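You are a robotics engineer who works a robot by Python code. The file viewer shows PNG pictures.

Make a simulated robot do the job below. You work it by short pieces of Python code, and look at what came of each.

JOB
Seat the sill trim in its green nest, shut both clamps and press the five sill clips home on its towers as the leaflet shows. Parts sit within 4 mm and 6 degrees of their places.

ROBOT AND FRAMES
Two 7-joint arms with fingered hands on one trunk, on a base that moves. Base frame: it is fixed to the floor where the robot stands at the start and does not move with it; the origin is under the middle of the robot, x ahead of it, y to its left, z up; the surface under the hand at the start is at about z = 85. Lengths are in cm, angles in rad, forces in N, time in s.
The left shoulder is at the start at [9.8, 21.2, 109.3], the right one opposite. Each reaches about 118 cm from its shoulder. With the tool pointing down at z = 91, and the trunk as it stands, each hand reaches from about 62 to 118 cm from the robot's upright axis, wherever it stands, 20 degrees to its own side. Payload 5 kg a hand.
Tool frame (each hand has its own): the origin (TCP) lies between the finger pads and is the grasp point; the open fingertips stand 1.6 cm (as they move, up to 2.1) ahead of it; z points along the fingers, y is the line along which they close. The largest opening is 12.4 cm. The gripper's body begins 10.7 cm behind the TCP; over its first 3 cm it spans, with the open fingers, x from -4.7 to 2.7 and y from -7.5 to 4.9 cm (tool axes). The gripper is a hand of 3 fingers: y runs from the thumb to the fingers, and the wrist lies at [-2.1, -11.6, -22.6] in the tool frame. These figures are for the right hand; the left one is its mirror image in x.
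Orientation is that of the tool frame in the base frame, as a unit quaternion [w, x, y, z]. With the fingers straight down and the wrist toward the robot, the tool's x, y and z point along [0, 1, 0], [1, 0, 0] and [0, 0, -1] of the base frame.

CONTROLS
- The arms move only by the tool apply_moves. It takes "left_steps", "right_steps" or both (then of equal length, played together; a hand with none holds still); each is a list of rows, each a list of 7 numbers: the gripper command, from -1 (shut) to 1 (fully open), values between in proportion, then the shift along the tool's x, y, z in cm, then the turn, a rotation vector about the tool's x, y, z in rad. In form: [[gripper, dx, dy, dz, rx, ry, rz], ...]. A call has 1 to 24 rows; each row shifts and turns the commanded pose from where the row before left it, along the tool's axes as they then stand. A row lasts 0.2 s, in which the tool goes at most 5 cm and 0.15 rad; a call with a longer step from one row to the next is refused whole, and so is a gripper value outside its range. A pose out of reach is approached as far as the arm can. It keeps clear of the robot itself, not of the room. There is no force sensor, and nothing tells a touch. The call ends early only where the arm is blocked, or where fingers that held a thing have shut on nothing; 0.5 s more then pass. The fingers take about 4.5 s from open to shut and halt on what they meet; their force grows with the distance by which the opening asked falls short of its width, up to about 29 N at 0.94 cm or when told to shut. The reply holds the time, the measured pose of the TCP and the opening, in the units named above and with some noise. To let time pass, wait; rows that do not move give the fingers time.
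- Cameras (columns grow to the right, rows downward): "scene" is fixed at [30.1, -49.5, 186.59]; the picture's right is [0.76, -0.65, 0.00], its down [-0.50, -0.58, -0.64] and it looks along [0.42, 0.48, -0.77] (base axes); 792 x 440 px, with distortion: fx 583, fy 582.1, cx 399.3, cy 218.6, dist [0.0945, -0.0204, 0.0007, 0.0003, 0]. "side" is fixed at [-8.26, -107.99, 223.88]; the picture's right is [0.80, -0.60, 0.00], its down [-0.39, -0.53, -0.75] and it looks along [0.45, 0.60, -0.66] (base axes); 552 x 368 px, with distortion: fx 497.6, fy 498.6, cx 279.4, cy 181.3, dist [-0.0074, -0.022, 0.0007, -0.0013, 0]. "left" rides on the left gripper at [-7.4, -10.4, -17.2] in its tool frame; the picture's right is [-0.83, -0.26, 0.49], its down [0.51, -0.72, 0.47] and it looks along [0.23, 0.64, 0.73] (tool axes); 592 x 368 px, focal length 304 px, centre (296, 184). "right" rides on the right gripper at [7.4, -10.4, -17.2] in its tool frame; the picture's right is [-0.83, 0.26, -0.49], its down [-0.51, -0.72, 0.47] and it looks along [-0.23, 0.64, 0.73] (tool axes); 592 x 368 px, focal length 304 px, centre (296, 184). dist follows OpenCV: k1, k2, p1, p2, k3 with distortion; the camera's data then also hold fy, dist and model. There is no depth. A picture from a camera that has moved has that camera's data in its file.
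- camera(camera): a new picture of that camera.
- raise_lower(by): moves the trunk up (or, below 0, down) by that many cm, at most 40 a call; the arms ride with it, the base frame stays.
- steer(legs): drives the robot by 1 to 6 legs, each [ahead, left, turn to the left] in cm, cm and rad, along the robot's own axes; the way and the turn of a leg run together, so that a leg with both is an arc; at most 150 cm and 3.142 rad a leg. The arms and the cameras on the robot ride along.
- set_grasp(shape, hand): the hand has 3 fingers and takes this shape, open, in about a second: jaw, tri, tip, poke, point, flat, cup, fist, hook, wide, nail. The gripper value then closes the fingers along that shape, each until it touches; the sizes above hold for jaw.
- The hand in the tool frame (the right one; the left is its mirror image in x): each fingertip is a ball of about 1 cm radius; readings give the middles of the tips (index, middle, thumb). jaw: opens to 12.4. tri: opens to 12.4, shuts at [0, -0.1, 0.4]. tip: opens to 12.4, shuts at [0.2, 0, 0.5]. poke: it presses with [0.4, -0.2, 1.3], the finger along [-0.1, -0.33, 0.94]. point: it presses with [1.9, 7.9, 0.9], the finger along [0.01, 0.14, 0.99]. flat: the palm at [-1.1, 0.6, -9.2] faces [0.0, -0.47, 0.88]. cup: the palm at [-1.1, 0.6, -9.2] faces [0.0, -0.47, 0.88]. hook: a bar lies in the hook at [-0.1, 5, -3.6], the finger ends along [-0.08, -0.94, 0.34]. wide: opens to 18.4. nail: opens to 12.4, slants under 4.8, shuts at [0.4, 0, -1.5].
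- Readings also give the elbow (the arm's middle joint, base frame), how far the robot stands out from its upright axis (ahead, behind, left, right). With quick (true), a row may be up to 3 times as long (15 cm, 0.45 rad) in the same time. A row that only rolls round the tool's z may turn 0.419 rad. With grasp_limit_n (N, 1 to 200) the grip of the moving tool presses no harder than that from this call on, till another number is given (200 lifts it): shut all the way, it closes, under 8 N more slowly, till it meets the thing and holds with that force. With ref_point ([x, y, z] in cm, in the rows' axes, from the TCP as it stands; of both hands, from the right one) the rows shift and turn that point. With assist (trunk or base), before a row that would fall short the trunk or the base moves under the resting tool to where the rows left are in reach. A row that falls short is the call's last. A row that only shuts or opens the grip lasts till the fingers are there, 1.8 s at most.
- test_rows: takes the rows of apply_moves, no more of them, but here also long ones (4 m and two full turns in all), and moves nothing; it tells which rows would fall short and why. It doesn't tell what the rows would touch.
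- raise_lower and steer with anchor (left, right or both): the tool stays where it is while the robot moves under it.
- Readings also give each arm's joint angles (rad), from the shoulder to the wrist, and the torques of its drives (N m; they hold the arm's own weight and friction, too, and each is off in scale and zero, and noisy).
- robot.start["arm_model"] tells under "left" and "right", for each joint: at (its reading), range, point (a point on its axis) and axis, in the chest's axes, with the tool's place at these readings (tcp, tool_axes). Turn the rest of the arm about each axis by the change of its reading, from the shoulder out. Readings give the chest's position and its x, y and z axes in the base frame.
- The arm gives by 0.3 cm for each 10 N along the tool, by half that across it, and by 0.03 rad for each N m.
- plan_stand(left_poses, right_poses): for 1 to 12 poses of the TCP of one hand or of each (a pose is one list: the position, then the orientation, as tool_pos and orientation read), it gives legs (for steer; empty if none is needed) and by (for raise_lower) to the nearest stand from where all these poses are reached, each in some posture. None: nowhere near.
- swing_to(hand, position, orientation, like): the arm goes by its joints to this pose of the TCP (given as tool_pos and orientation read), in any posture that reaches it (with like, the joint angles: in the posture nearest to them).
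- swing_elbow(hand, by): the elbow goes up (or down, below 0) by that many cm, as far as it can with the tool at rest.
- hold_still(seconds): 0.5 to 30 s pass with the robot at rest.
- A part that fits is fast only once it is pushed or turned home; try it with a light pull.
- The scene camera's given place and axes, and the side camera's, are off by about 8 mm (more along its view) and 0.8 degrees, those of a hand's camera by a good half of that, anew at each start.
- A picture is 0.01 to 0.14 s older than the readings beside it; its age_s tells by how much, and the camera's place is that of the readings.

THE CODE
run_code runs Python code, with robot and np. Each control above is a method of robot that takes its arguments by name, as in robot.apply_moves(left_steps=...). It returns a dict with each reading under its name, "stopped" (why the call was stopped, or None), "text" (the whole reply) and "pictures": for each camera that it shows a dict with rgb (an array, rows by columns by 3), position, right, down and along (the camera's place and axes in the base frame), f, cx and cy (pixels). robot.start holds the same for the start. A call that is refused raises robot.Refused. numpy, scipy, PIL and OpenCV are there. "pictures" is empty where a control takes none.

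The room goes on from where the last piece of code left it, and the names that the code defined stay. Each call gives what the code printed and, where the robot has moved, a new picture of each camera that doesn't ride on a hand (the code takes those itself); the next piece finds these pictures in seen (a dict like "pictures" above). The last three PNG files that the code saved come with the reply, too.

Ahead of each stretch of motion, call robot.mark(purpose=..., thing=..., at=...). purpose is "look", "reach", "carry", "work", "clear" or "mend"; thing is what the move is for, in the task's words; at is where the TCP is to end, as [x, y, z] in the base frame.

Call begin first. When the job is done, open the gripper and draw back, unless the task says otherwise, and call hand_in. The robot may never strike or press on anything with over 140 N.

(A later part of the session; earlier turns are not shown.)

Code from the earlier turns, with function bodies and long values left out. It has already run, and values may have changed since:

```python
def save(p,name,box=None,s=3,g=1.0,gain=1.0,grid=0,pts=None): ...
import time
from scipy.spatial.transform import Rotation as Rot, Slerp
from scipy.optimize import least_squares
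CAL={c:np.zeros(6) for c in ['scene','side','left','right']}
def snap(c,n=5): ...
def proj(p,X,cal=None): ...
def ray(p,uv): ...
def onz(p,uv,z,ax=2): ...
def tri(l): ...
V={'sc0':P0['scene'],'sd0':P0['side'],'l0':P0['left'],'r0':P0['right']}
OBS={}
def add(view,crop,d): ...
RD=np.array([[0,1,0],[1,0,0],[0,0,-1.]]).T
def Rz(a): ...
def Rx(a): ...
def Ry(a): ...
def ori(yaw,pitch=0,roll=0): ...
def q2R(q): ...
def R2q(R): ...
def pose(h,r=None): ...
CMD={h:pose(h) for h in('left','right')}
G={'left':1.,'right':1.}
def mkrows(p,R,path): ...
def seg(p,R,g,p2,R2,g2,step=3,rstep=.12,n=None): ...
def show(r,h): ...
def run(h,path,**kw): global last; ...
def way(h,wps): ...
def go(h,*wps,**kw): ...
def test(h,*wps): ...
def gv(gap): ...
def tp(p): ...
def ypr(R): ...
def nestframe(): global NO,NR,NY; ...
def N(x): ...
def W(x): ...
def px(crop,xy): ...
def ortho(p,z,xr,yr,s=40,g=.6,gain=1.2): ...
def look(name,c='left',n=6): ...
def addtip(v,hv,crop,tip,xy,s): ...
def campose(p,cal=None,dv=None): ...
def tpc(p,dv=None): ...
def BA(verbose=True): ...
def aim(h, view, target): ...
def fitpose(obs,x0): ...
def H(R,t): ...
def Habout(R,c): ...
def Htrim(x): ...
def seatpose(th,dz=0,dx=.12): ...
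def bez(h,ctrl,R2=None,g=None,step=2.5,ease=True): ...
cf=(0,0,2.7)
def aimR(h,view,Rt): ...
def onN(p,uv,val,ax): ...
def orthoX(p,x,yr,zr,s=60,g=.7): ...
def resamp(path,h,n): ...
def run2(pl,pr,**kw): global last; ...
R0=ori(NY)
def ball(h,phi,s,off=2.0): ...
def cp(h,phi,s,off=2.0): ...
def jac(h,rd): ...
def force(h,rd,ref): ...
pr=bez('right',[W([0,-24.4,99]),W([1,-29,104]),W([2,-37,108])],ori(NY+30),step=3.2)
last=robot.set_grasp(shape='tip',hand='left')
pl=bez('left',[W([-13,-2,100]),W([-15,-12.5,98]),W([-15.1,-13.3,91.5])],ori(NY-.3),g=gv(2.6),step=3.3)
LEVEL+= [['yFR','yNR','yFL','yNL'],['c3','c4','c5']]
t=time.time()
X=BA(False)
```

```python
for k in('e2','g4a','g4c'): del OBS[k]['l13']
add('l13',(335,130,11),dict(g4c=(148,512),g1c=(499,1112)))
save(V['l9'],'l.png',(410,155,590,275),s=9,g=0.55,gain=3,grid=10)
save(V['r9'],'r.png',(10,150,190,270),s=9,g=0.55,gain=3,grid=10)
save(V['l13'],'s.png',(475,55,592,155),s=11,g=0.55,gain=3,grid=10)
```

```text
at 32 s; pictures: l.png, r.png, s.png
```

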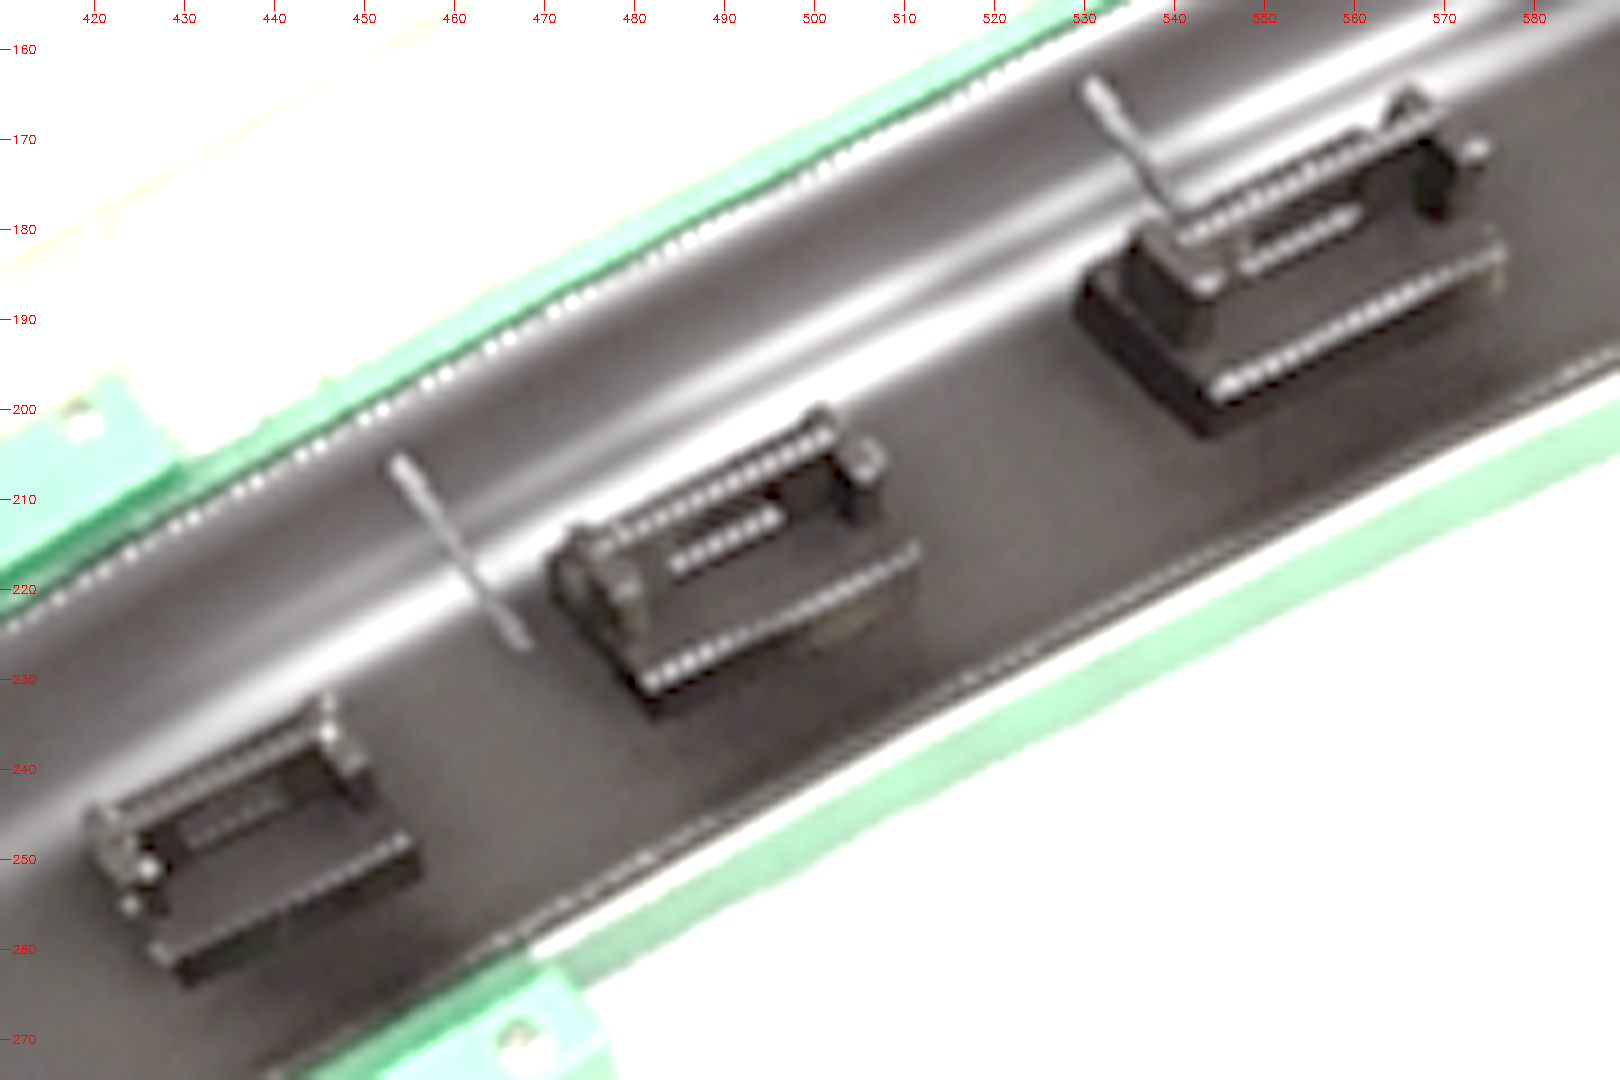

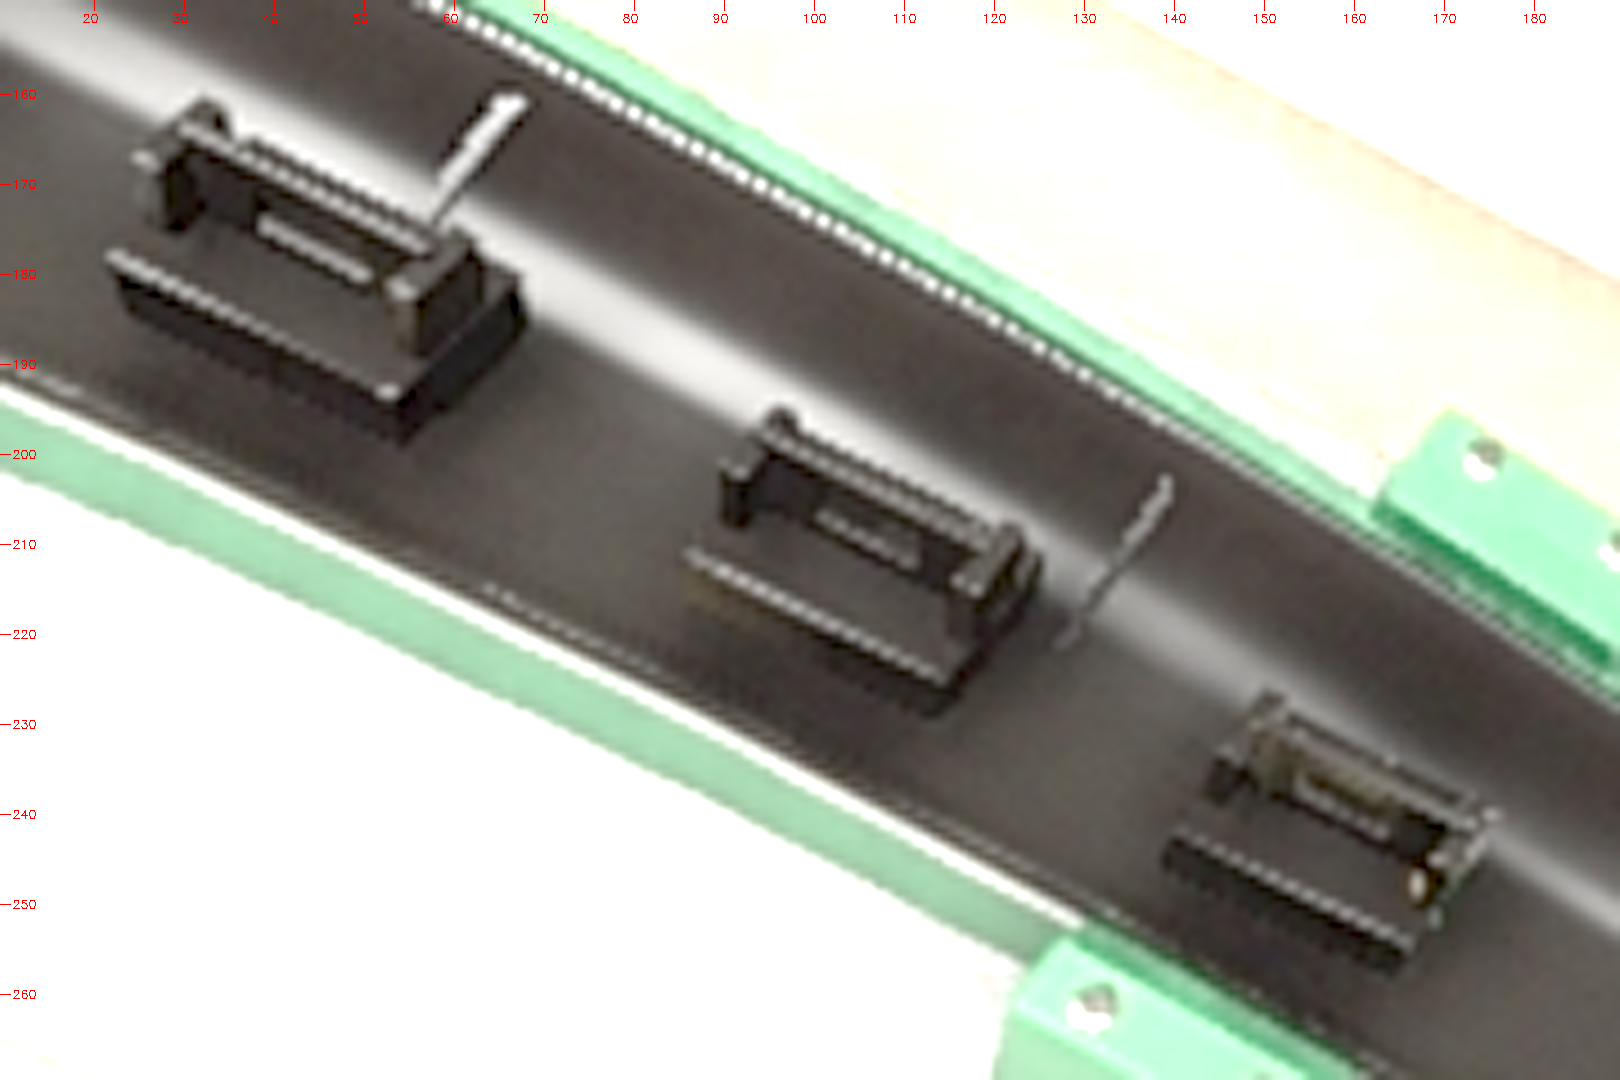

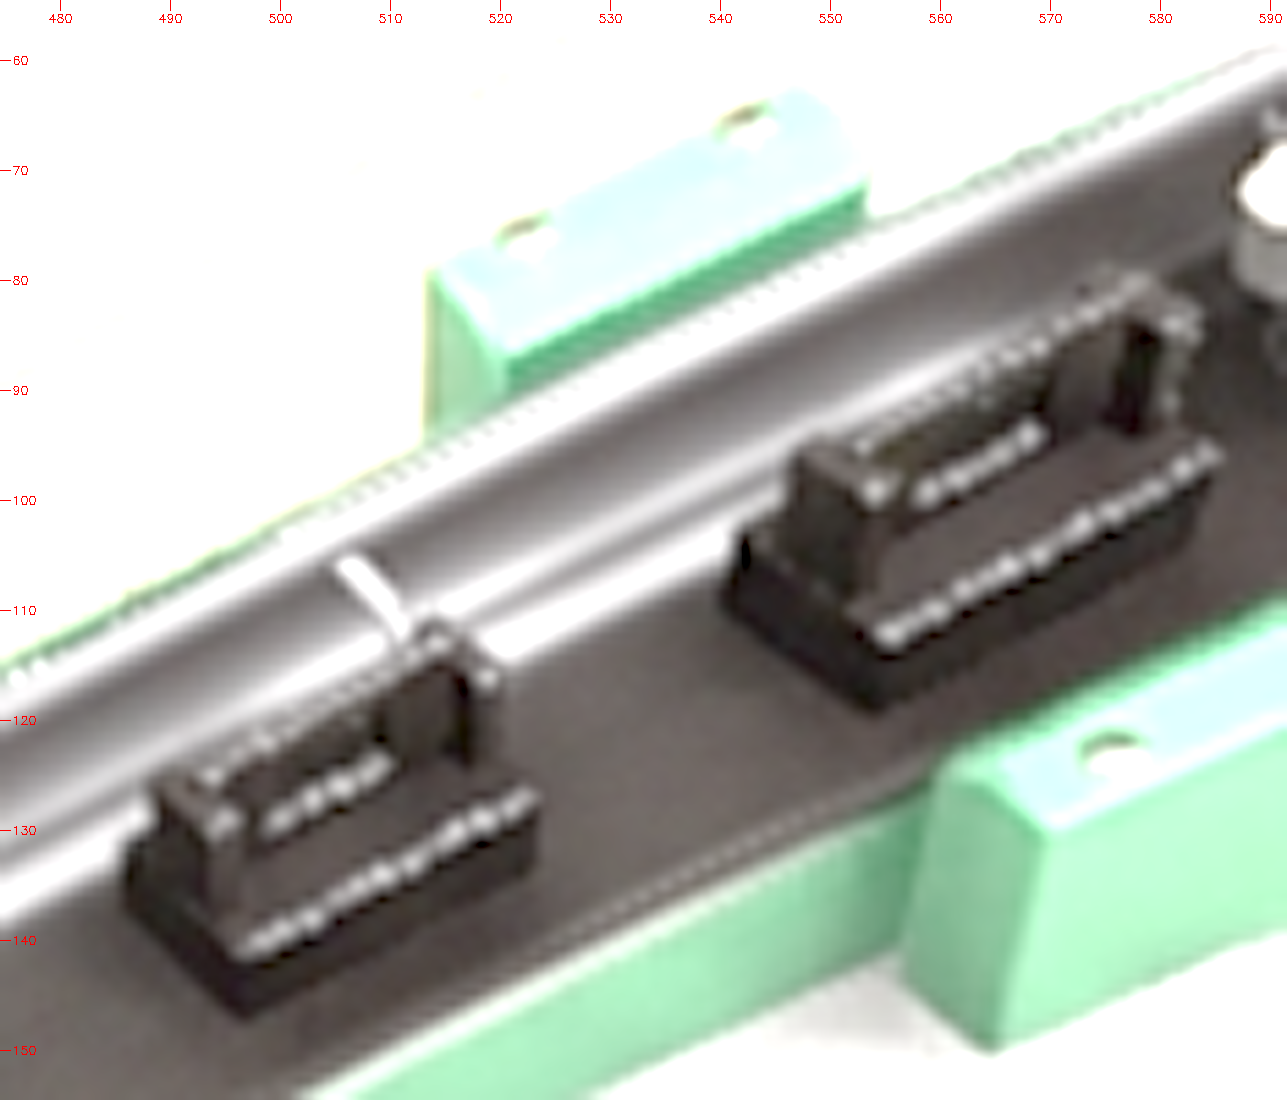

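```python
TO=[('l10',(450,90,11),1,dict(NL=(232,1052),NR=(625,850),rL=(203,888),rR=(553,705),fL=(138,817),fR=(480,632))),
('l10',(450,90,11),2,dict(NL=(988,603),NR=(1408,376),rL=(976,418),rR=(1365,210),FL=(808,455),fL=(885,350),fR=(1262,142))),
('r10',(10,90,11),4,dict(NL=(147,346),NR=(560,562),FR=(728,414),rL=(199,186),rR=(563,387),fL=(295,120),fR=(655,320))),
('r10',(10,90,11),5,dict(NL=(908,803),NR=(1292,1000),rL=(982,662),rR=(1320,845),fL=(1058,594),fR=(1388,776))),
('l13',(335,130,11),1,dict(NL=(188,1040),NR=(430,915),fR=(316,778))),('l13',(335,130,11),2,dict(NL=(655,757),NR=(900,618),fR=(793,468))),
('l13',(335,130,11),3,dict(NL=(1185,447),NR=(1463,290),rL=(1145,328),rR=(1394,190),fR=(1347,140))),
('l13',(475,55,11),4,dict(NL=(238,953),NR=(537,795),rL=(224,823),rR=(488,678),fL=(170,778),FL=(127,850))),
('l13',(475,55,11),5,dict(NL=(882,639),NR=(1218,455),rL=(878,490),rR=(1182,325),fL=(810,446),FL=(740,532))),
('l9',(410,155,9),1,dict(NL=(163,957),NR=(408,838),rL=(138,872),rR=(355,760),fL=(97,806),fR=(323,698))),
('l9',(410,155,9),2,dict(NL=(645,687),NR=(918,552),rL=(628,588),rR=(869,466),fL=(574,526),fR=(817,409))),
('l9',(410,155,9),3,dict(NL=(1215,393),NR=(1505,253),rL=(1208,283),rR=(1474,148),fL=(1143,220),fR=(1405,93),FL=(1088,272))),
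('r9',(10,150,9),3,dict(NL=(109,256),NR=(393,395),rL=(148,158),rR=(403,290),fL=(211,104),fR=(464,231),FR=(522,273))),
('r9',(10,150,9),4,dict(NL=(687,555),NR=(945,682),rL=(735,470),rR=(968,583),fL=(785,411),fR=(1016,527))),
('r9',(10,150,9),5,dict(NL=(1172,830),NR=(1412,946)))]
for v,cr,i,d in TO: add(v,cr,{f'T{i}{k}':xy for k,xy in d.items() if k in('NL','NR','rL','rR')})
X=BA(False); nestframe(); HN=H(NR,NO)
def tw(x,i,k):
    L,Wd,a,b,zb,zt=x[:6]; cx,cy,yw=x[3+3*i:6+3*i]
    P={'NL':(-Wd,L,zb),'NR':(-Wd,-L,zb),'FL':(Wd,L,zb),'FR':(Wd,-L,zb),'rL':(-b,a,zt),'rR':(-b,-a,zt),'fL':(b,a,zt),'fR':(b,-a,zt),'bL':(0,a,zt),'bR':(0,-a,zt),'c':(0,0,zt)}[k]
    return Rz(yw)@P+[cx,cy,0]
s=least_squares(lambda x:np.concatenate([proj(V[v],W(tw(x,i,k)))-px(cr,xy) for v,cr,i,d in TO for k,xy in d.items()]),np.r_[1.2,.7,1,.4,89.3,90.3,np.ravel([[0,15-5*i,0] for i in range(1,6)])],loss='soft_l1',f_scale=.5)
TW=s.x;print(TW[:6]);print(TW[6:].reshape(5,3),np.std(s.fun))
save(V['l14'],'l.png',(300,235,390,290),s=18,g=.8,grid=10)
save(V['l14'],'l2.png',(385,180,495,255),s=15,g=1.5,grid=10)
```

```text
cost 238.09799875222774
scene [0.12 0.08 0.6 ] [-0.04  0.07  0.05] sd [0.27 0.27 0.22] [0.13 0.13 0.09]
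side [ 0.31  0.04 -0.81] [-0.42  0.11  0.19] sd [0.52 0.51 0.55] [0.15 0.15 0.15]
left [ 0.01 -0.04  0.44] [0.07 0.03 0.2 ] sd [0.05 0.06 0.11] [0.1  0.08 0.07]
right [-0.18  0.31 -0.26] [ 0.06  0.18 -0.22] sd [0.11 0.1  0.12] [0.13 0.13 0.11]
l0 [ 0.04 -0.01 -0.04] [0.07 0.06 0.07]
r0 [ 0.03 -0.11  0.07] [-0.15 -0.06 -0.06]
l1 [ 0.18 -0.06 -0.07] [ 0.03 -0.05 -0.13]
l2 [-0.01 -0.07 -0.22] [-0.12 -0.06  0.02]
l3 [-0.04 -0.05  0.  ] [-0.05  0.03 -0.13]
l5 [-0.   -0.05  0.01] [ 0.04  0.01 -0.02]
l6 [0.05 0.05 0.09] [-0.08 -0.1  -0.04]
l7 [-0.04  0.06  0.04] [ 0.06 -0.09  0.01]
l8 [-0.13  0.05  0.1 ] [ 0.13  0.02 -0.02]
l9 [-0.04  0.    0.03] [-0.03  0.12  0.08]
r9 [-0.06  0.12  0.02] [ 0.04 -0.04  0.06]
l10 [ 0.03  0.03 -0.02] [-0.    0.    0.13]
r10 [ 0.04 -0.04 -0.1 ] [-0.12  0.03  0.08]
l13 [ 0.05  0.07 -0.01] [ 0.03  0.01 -0.05]
r13 [-0.03  0.02  0.01] [ 0.12  0.12 -0.06]
l14 [-0.05 -0.02 -0.02] [-0.03  0.07 -0.  ]
g2b [74.11 12.94 86.17] [0.06 0.07 0.09] {'sc0': 0.6, 'l0': 1.2, 'l1': 0.4, 'l2': 0.5, 'l5': 0.7, 'l6': 0.0, 'l7': 0.3, 'l8': 0.3, 'r9': 0.3, 'r10': 0.5}
l1 l1 [-1.43 -2.07]; l1 l1 [-0.22 -0.2 ]; l2 l2 [-0.25 -1.36]; l2 l2 [-0.6   0.58]; sc2 l2 [0.33 0.01]; sc2 l2 [ 0.35 -0.04]; sc2 l2 [-0.8   1.05]; sc0 r0 [-0.65  0.17]; sc0 r0 [0.35 0.06]; sc0 l0 [-0.04 -0.43]; sc0 l0 [-0.42  0.05]; sc8 l8 [0.11 0.38]; sc8 l8 [-0.35  0.28]; l8 l8 [ 0.09 -0.4 ]; l8 l8 [-0.15  0.63]; l14 l14 [ 0.35 -0.01]; sc14 l14 [-0.18  0.2 ]; nest [75.07 24.65  0.  ] 9.507265397767602
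[ 1.23  0.74  1.08  0.34 89.49 90.77]
[[ -0.02  10.07  -0.57]
 [  0.31   5.19   0.24]
 [  0.45   0.07   0.19]
 [  0.35  -5.08   0.38]
 [  0.05 -10.     0.06]] 0.3200750895712075
at 32 s; pictures: l.png, l2.png
```

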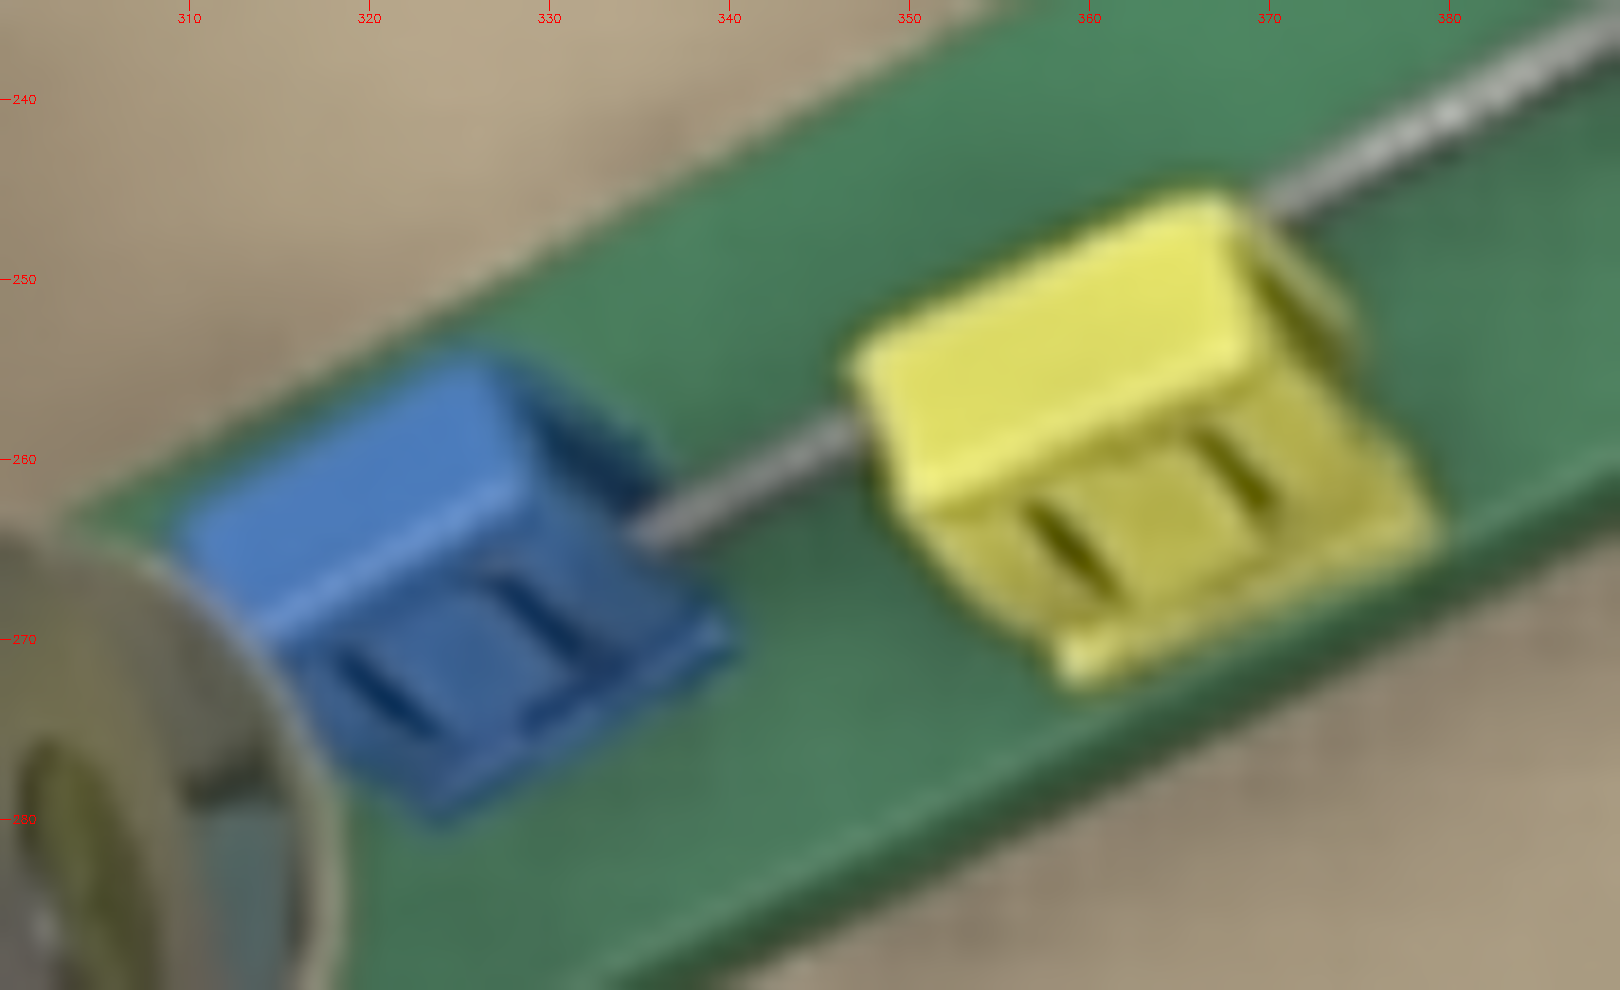

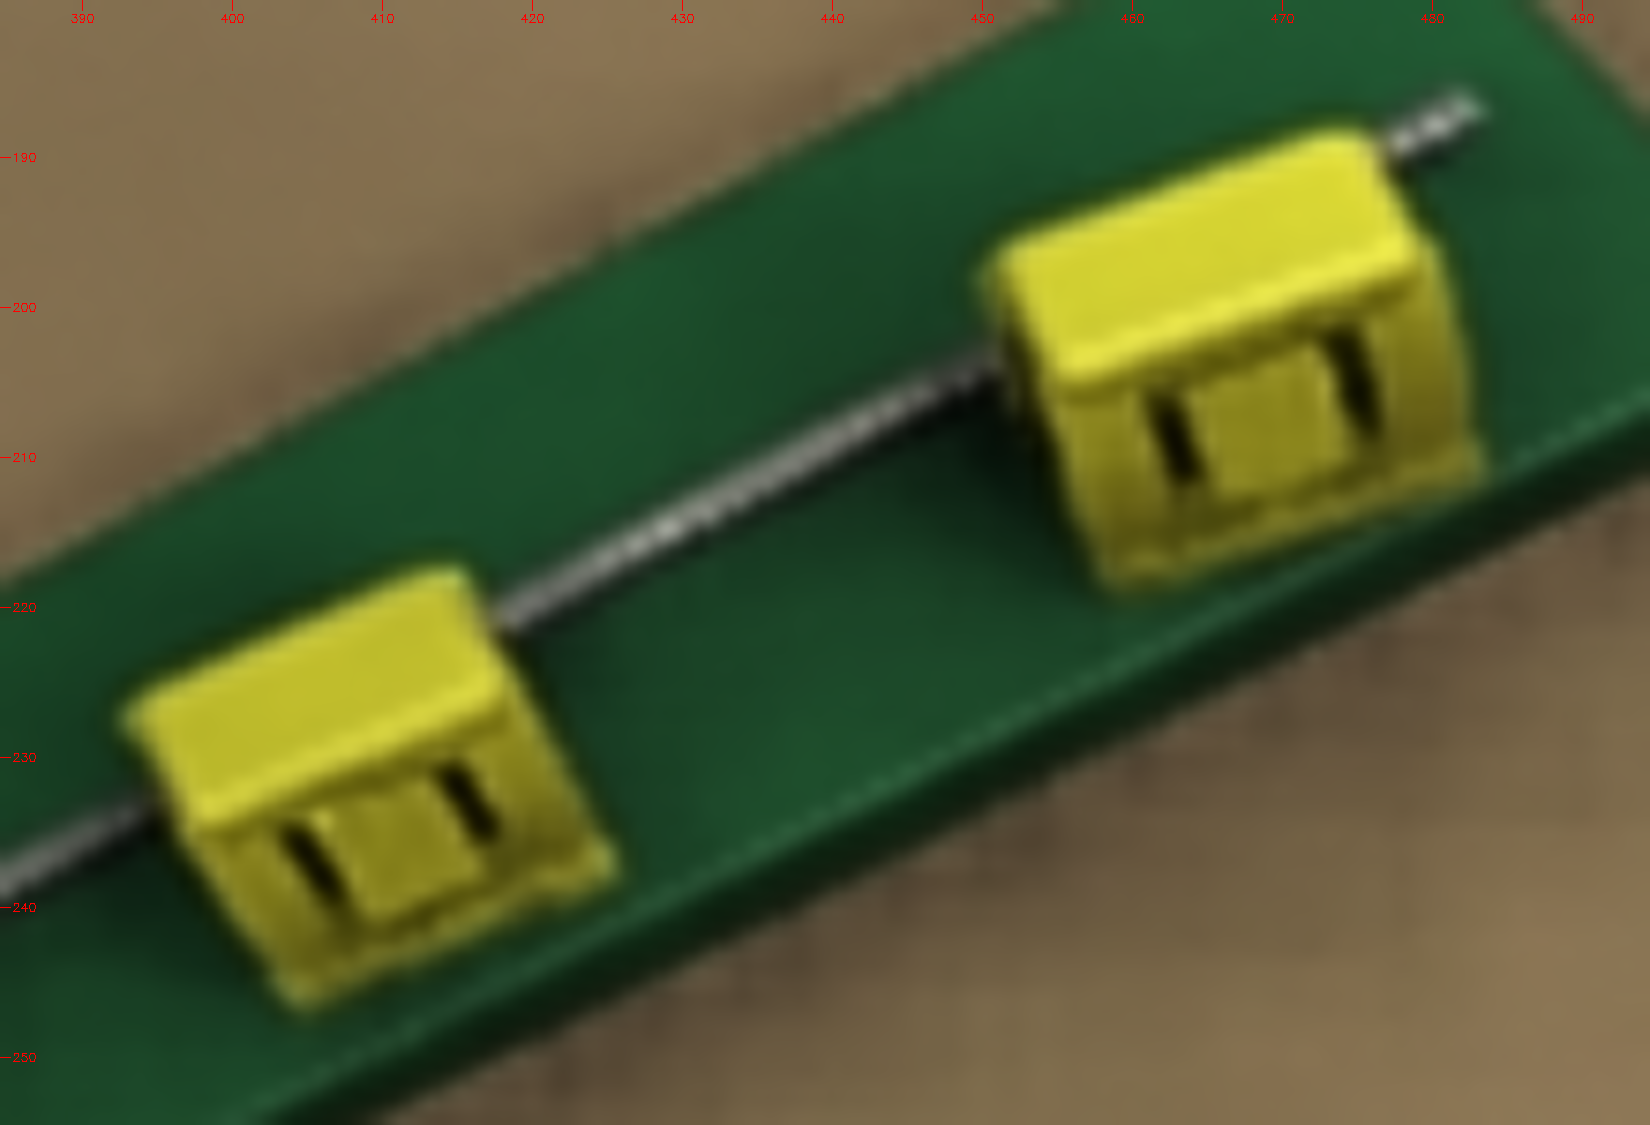

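```python
CO=[('l14',(300,235,18),2,dict(TFL=(172,520),TFR=(480,342),TNR=(540,492),BNL=(438,830),BNR=(740,648))),
('l14',(300,235,18),3,dict(TFL=(845,355),TFR=(1222,183),TNR=(1272,355),TNL=(905,522),BNL=(1068,697),BNR=(1450,538))),
('l14',(385,180,15),4,dict(TFL=(118,710),TFR=(458,560),TNR=(517,690),TNL=(190,838),BNL=(298,1020),BNR=(625,882))),
('l14',(385,180,15),5,dict(TFL=(995,245),TFR=(1365,120),TNR=(1425,255),TNL=(1062,388),BNL=(1110,605),BNR=(1492,478))),
('sc14',(290,235,12),2,dict(TC=(487,565))),('sc14',(290,235,12),3,dict(TC=(587,693),BNR=(603,810))),('sc14',(290,235,12),4,dict(TC=(765,812),BNR=(782,932))),('sc14',(290,235,12),5,dict(TC=(953,965),BNR=(965,1088))),
('sc0',(295,255,15),1,dict(TC=(197,220),BNR=(222,365))),('l1',(550,135,16),1,dict(TFL=(508,425),TNL=(612,522),BNL=(545,745),BFL=(400,580)))]
def cm(k,l,w,wb,h):
    return np.array({'TFL':(w,l,h),'TFR':(w,-l,h),'TNR':(-w,-l,h),'TNL':(-w,l,h),'BNL':(-wb,l,0),'BNR':(-wb,-l,0),'BFL':(wb,l,0),'BFR':(wb,-l,0),'TC':(0,0,h),'BC':(0,0,0)}[k],float)
def cl(x,i,k):
    d=(x[4],x[1],x[2],x[5]) if i==2 else x[:4]; cx,cy,yw=x[3+3*i:6+3*i]
    return Rz(yw)@cm(k,*d)+[cx,cy,X['yFR'][2]+.03]
s=least_squares(lambda x:np.concatenate([proj(V[v],W(cl(x,i,k)))-px(cr,xy) for v,cr,i,d in CO for k,xy in d.items()]),np.r_[.85,.4,.55,2,.8,2,np.ravel([[-15.5,-4-4*i,0] for i in range(1,6)])],loss='soft_l1',f_scale=.5)
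CL=s.x;print(CL[:6],X['yFR'][2]);print(CL[6:].reshape(5,3),s.fun)
print(N(tpc(V['l14'])[0]),ypr(tpc(V['l14'])[1]),NY)
```

```text
[0.81 0.36 0.56 2.02 0.79 1.93] 85.74344510158477
[[-15.72  -8.11  -9.51]
 [-14.97 -13.64   2.16]
 [-15.86 -16.66  -3.75]
 [-15.67 -20.51  -4.35]
 [-15.76 -24.75 -10.31]] [-0.11  0.2  -0.09  0.    0.09 -0.13  0.03 -0.3   0.01  0.29  0.01 -0.03 -0.74  0.38  0.18 -0.15 -0.12 -0.27  1.36 -0.2  -0.21  0.21  0.14 -0.15 -0.54  0.01
  0.31  0.13 -0.45  0.13  0.36 -0.19 -0.1  -0.01 -0.85  0.47  0.19 -0.2   1.43 -0.13 -0.77 -0.05  0.46 -0.15 -0.21  0.33  0.26  0.12 -0.18  0.31  0.01  0.19
  0.02  0.43 -0.02  0.12  0.33  0.19  0.08 -0.23  0.43  0.18 -0.    0.09 -0.36 -0.38 -0.54  0.19  0.39 -0.03  0.41  0.37]
[-14.91 -13.23  91.48] [ 9.31 -0.18  0.09] 9.507265397767602
at 32 s; pictures: none, as the robot has not moved
```

```python
gp=aim('left','l14',W([-14.85,-13.52,87.5])); Rg=aimR('left','l14',ori(NY+5))
r=go('left',dict(p=gp+[0,0,2.4],R=Rg,n=1),dict(p=gp,n=2))
look('l15')
save(V['l15'],'l.png',(250,200,350,300),s=12,g=.8,grid=10)
r=go('left',dict(g=-1),grasp_limit_n=15)
look('l16');look('sc16','scene')
save(V['l16'],'l2.png',(250,200,350,300),s=12,g=.8,grid=10)
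save(V['sc16'],'s.png',(290,235,390,335),s=12,g=0.7,grid=10)
```

```text
t 33.6 stopped None left [62.69  8.91 87.44] err [ 0.22  0.14 -0.08] rot err [ 0.15 -0.31  0.19] gap 2.59 
 tips [[-0.23, 2.34, 0.58], [1.28, -0.42, -5.65], [-0.03, -2.41, 0.34]] 
 q [-0.449, 2.464, 1.051, 2.328, 1.082, -1.374, 1.967] tau [33.48, 6.59, 15.53, -2.67, -1.0, -0.1, 0.02] elbow [45.25, 48.62, 126.63] chest [8.12, 0.06, 110.44]
l15 tcp [62.51  8.9  87.51] N [-14.99 -13.46  87.51] ypr [14.42 -0.2  -0.02] | err [ 0.04  0.13 -0.01] [ 0.07 -0.39  0.07]
t 35.3 stopped None left [62.46  8.9  87.63] err [-0.01  0.13  0.11] rot err [ 0.15 -0.31  0.19] gap 0.87 
 tips [[-0.39, 1.4, 0.49], [1.29, -0.52, -6.33], [0.0, -1.24, 0.3]] 
 q [-0.447, 2.464, 1.051, 2.33, 1.082, -1.374, 1.967] tau [32.23, 6.44, 15.16, -3.01, -0.91, -0.23, 0.0] elbow [45.1, 48.85, 126.2] chest [8.08, 0.06, 110.44]
l16 tcp [62.4   8.85 87.46] N [-15.11 -13.48  87.46] ypr [14.44 -0.25 -0.12] | err [-0.07  0.08 -0.06] [ 0.09 -0.43 -0.03]
at 35 s; pictures: scene, side, l.png, l2.png, s.png
```

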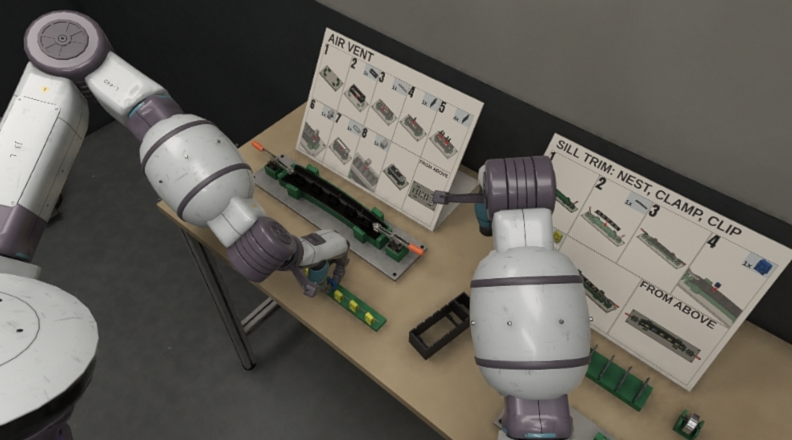

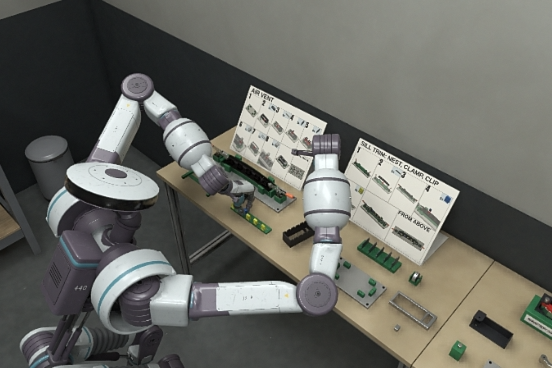

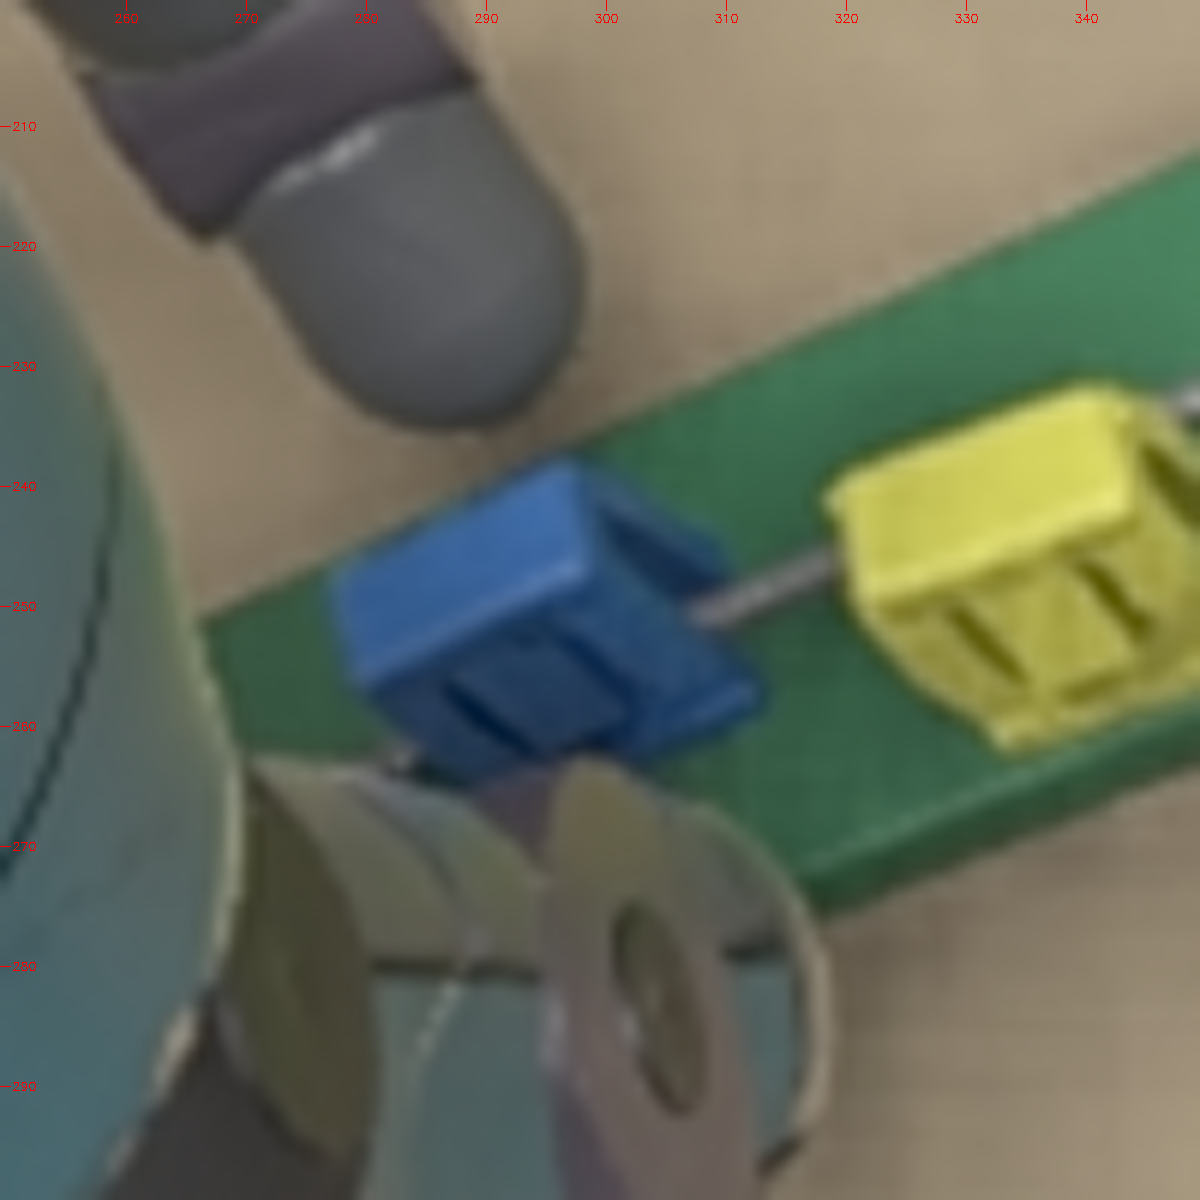

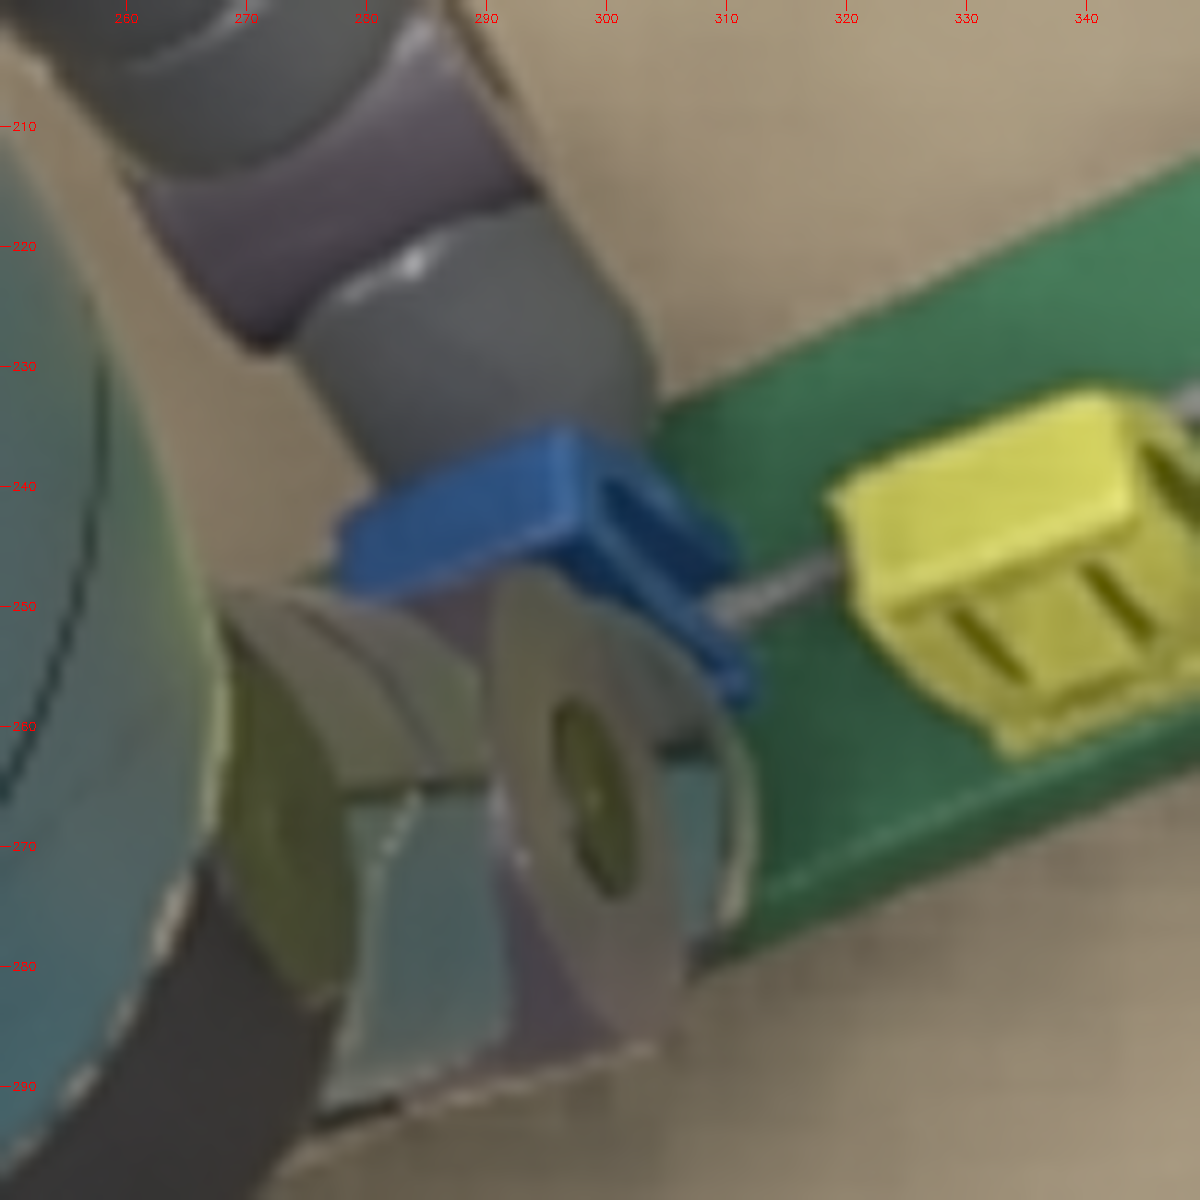

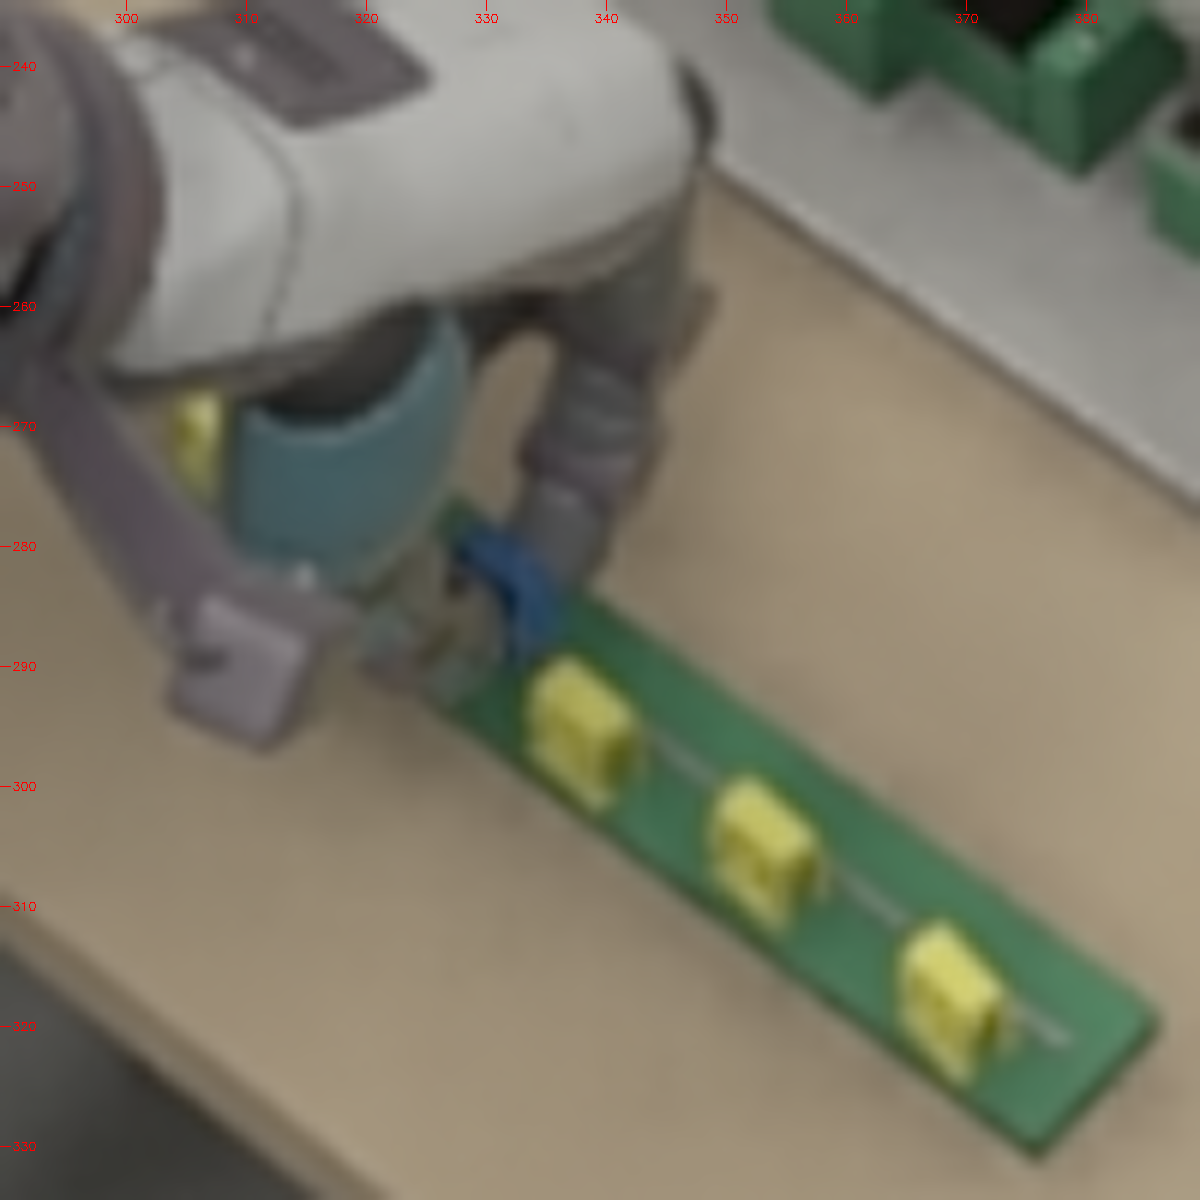

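```python
SV=np.array([.08,.08,.08,.002,.002,.002])
def reg(v,obs,sig=.35):
    # obs: list of (X world, uv)
    f=lambda d:np.r_[np.concatenate([(proj(V[v],Xw,(CAL[V[v]['cam']],d))-uv)/sig for Xw,uv in obs]),d/SV]
    s=least_squares(f,np.zeros(6),loss='soft_l1',f_scale=2,x_scale=SV); V[v]['dv']=s.x
    a,R=tpc(V[v]); print('reg',v,s.x[:3],np.degrees(s.x[3:]),'res px',(s.fun[:-6]*sig).round(1),'\n  tcp N',N(a),'ypr',ypr(R)-[NY,0,0])
DIM={'y':CL[:4],'b':np.array([CL[4],CL[1],CL[2],CL[5]])}
def Hclip(x):  # clip frame (origin bottom centre, z up, x to the index) in the tool frame; x: offset in 'upright hand axes' + yaw,pitch,roll
    return H(RD.T,[0,0,0])@H(Rz(x[3])@Ry(x[4])@Rx(x[5]),x[:3])
def fitclip(v,cr,d,kind,prior,sig,extra=()):
    a,R=tpc(V[v]);Ht=H(R,a)
    def f(x):
        M=Ht@Hclip(x); r=[(proj(V[v],(M@np.r_[cm(k,*DIM[kind]),1])[:3])-px(cr,xy))/.4 for k,xy in d.items()]
        for v2,cr2,d2 in extra: r+=[(proj(V[v2],(M@np.r_[cm(k,*DIM[kind]),1])[:3])-px(cr2,xy))/.5 for k,xy in d2.items()]
        return np.r_[np.concatenate(r),(x-prior)/sig]
    s=least_squares(f,np.array(prior,float)); M=np.linalg.inv(HN)@Ht@Hclip(s.x)
    print(v,'clip in hand',s.x,'sd',np.sqrt(np.diag(np.linalg.inv(s.jac.T@s.jac))),'res',(s.fun[:-6]*.4).round(1),'\n  in N: bottom',M[:3,3],'ypr',Rot.from_matrix(M[:3,:3]).as_euler('ZYX',degrees=True))
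    return s.x
cg=(250,200,12)
reg('l15',[(W(cl(CL,3,k)),px(cg,xy)) for k,xy in dict(TFL=(835,485),TFR=(1105,380),TNR=(1140,502),TNL=(863,610),BNL=(1013,762)).items()])
reg('l16',[(W(cl(CL,3,k)),px(cg,xy)) for k,xy in dict(TFL=(837,489),TFR=(1107,384),TNR=(1142,506),TNL=(865,614),BNL=(1015,766)).items()])
x15=fitclip('l15',cg,dict(TFL=(328,572),TFR=(570,455),TNR=(590,572),TNL=(352,690),BNR=(765,700),BFR=(733,578)),'b',[0,-.1,-1.73,-3,0,0],[.3,.3,.04,10,10,10])
x16=fitclip('l16',cg,dict(TFL=(335,522),TFR=(568,420),TNR=(578,532),BNR=(755,700),BFR=(742,572)),'b',[0,-.1,-1.7,-7,4,0],[.3,.3,.04,10,10,10])
```

```text
reg l15 [ 0.02 -0.11  0.01] [-0.01 -0.02 -0.01] res px [-0.4  0.   0.4 -0.1  0.2  0.3 -0.6  0.1  0.5 -0.4] 
  tcp N [-14.99 -13.57  87.51] ypr [ 4.9  -0.22 -0.03]
reg l16 [ 0.15 -0.06  0.06] [-0.02 -0.02 -0.  ] res px [-0.4 -0.   0.4 -0.1  0.2  0.3 -0.7  0.   0.5 -0.5] 
  tcp N [-14.97 -13.57  87.52] ypr [ 4.93 -0.26 -0.14]
l15 clip in hand [-0.1  -0.04 -1.74 -2.8   4.7  -0.83] sd [0.03 0.03 0.04 0.99 0.9  0.86] res [ 0.5  0.4 -0.4  0.1  0.  -0.5  0.1 -0.3  0.3  1.8 -0.5 -1.5] 
  in N: bottom [-15.08 -13.62  85.78] ypr [ 2.1   4.48 -0.85]
l16 clip in hand [-0.04 -0.07 -1.71 -7.1  11.42 -1.41] sd [0.03 0.03 0.04 1.13 0.97 0.94] res [ 0.2  0.2  0.   0.1 -0.1 -0.6  0.2  1.4 -0.3 -1.1] 
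  in N: bottom [-15.   -13.65  85.81] ypr [-2.19 11.14 -1.52]
at 35 s; pictures: none, as the robot has not moved
```

```python
x15=fitclip('l15',cg,dict(TFL=(328,572),TFR=(570,455),TNR=(590,572),TNL=(352,690),BNR=(765,700)),'b',[0,-.1,-1.73,-3,0.2,0],[.3,.3,.04,10,.3,.3])
a,R=tpc(V['l15']);M=H(R,a)@Hclip(x15);Mi=np.linalg.inv(M)
EXTRA={}
for k,xy in dict(BFR=(733,578),BNR=(765,700),ST=(603,510)).items():
    t,d=ray(V['l15'],px(cg,xy));t=(Mi@np.r_[t,1])[:3];d=Mi[:3,:3]@d;EXTRA['b'+k]=t+d*(-DIM['b'][0]-t[1])/d[1]
print(EXTRA)
_cm=cm
def cm(k,*d): return EXTRA[k] if k in EXTRA else _cm(k,*d)
x16=fitclip('l16',cg,dict(TFL=(335,522),TFR=(568,420),TNR=(578,532),bBNR=(755,700),bBFR=(742,572),bST=(598,478)),'b',[0,-.1,-1.7,-7,4,0],[.3,.3,.04,10,10,10])
def tower(i): return np.array([TW[3+3*i],TW[4+3*i],TW[5]])
def over(i,xin,zb,dx=0,dy=0):  # hand pose with the clip upright, its bottom at height zb over tower i
    c=tower(i);M=HN@H(np.eye(3),[c[0]+dx,c[1]+dy,zb])@np.linalg.inv(Hclip(xin));return M[:3,3],M[:3,:3]
po,Ro=over(2,x16,91.7);print(N(po),ypr(Ro))
robot.mark(purpose='carry',thing='blue sill clip',at=over(2,x16,89.55)[0].tolist())
pt=aim('left','l16',po);Rt=aimR('left','l16',Ro)
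def carry(pt,Rt,up=3.5):
    p,R=CMD['left'];g=G['left'];path=[(p+[0,0,.7],R,g),(p+[0,0,2],R,g)]
    sv=CMD['left'];CMD['left']=(p+[0,0,2],R)
    top=pt[2]+up
    path+=bez('left',[[p[0],p[1],top],[pt[0],pt[1],top],pt],Rt,step=2.8);CMD['left']=sv
    return run('left',path)
r=carry(pt,Rt)
look('l17');look('r17','right');look('sc17','scene')
save(V['l17'],'l.png',s=2.7,g=0.65,grid=20)
save(V['l17'],'l2.png',(250,200,350,300),s=12,g=.6,gain=1.5,grid=10)
save(V['r17'],'r.png',(0,0,130,160),s=7,g=.6,gain=1.5,grid=10)
```

```text
l15 clip in hand [ 0.04 -0.03 -1.72 -3.15  0.13 -0.06] sd [0.03 0.02 0.04 0.88 0.29 0.29] res [ 0.2  0.1 -0.5  0.   0.3 -0.2  0.2 -0.3 -0.2  0.4] 
  in N: bottom [-14.93 -13.6   85.79] ypr [ 1.75 -0.09 -0.08]
{'bBFR': array([ 0.32, -0.79, -0.1 ]), 'bBNR': array([-0.51, -0.79, -0.06]), 'bST': array([ 0.14, -0.79,  1.59])}
l16 clip in hand [ 0.11 -0.07 -1.7  -7.85  6.31 -0.86] sd [0.03 0.03 0.04 1.13 0.89 0.87] res [-0.3 -0.2 -0.2  0.1  0.  -0.   0.2 -0.3 -0.   0.3  0.2  0.2] 
  in N: bottom [-14.85 -13.64  85.82] ypr [-2.93  6.03 -0.96]
[ 0.01  5.22 93.38] [17.31 -6.36 -0.01]
t 38.2 stopped None left [74.46 29.65 93.4 ] err [ 0.32 -0.12  0.03] rot err [ 0.12  0.12 -0.2 ] gap 0.94 
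 tips [[-0.27, 1.25, 0.51], [1.25, -0.26, -7.14], [-0.12, -1.14, 0.27]] 
 q [-0.325, 2.098, 0.953, 2.115, 1.031, -1.206, 1.475] tau [30.09, 14.86, 17.74, -2.83, -1.2, 0.46, 0.14] elbow [32.62, 60.89, 123.11] chest [8.12, 0.07, 110.35]
l17 tcp [74.36 29.79 93.45] N [ 0.15  5.19 93.45] ypr [17.07 -5.83  0.28] | err [0.22 0.02 0.08] [-0.15  0.1   0.24]
r17 tcp [ 83.1  -11.73 108.03] N [  1.91 -37.21 108.03] ypr [39.44 -0.05 -0.2 ] | err [-0.01 -0.21  0.03] [-0.01 -0.05 -0.2 ]
at 38 s; pictures: scene, side, l.png, l2.png, r.png
```

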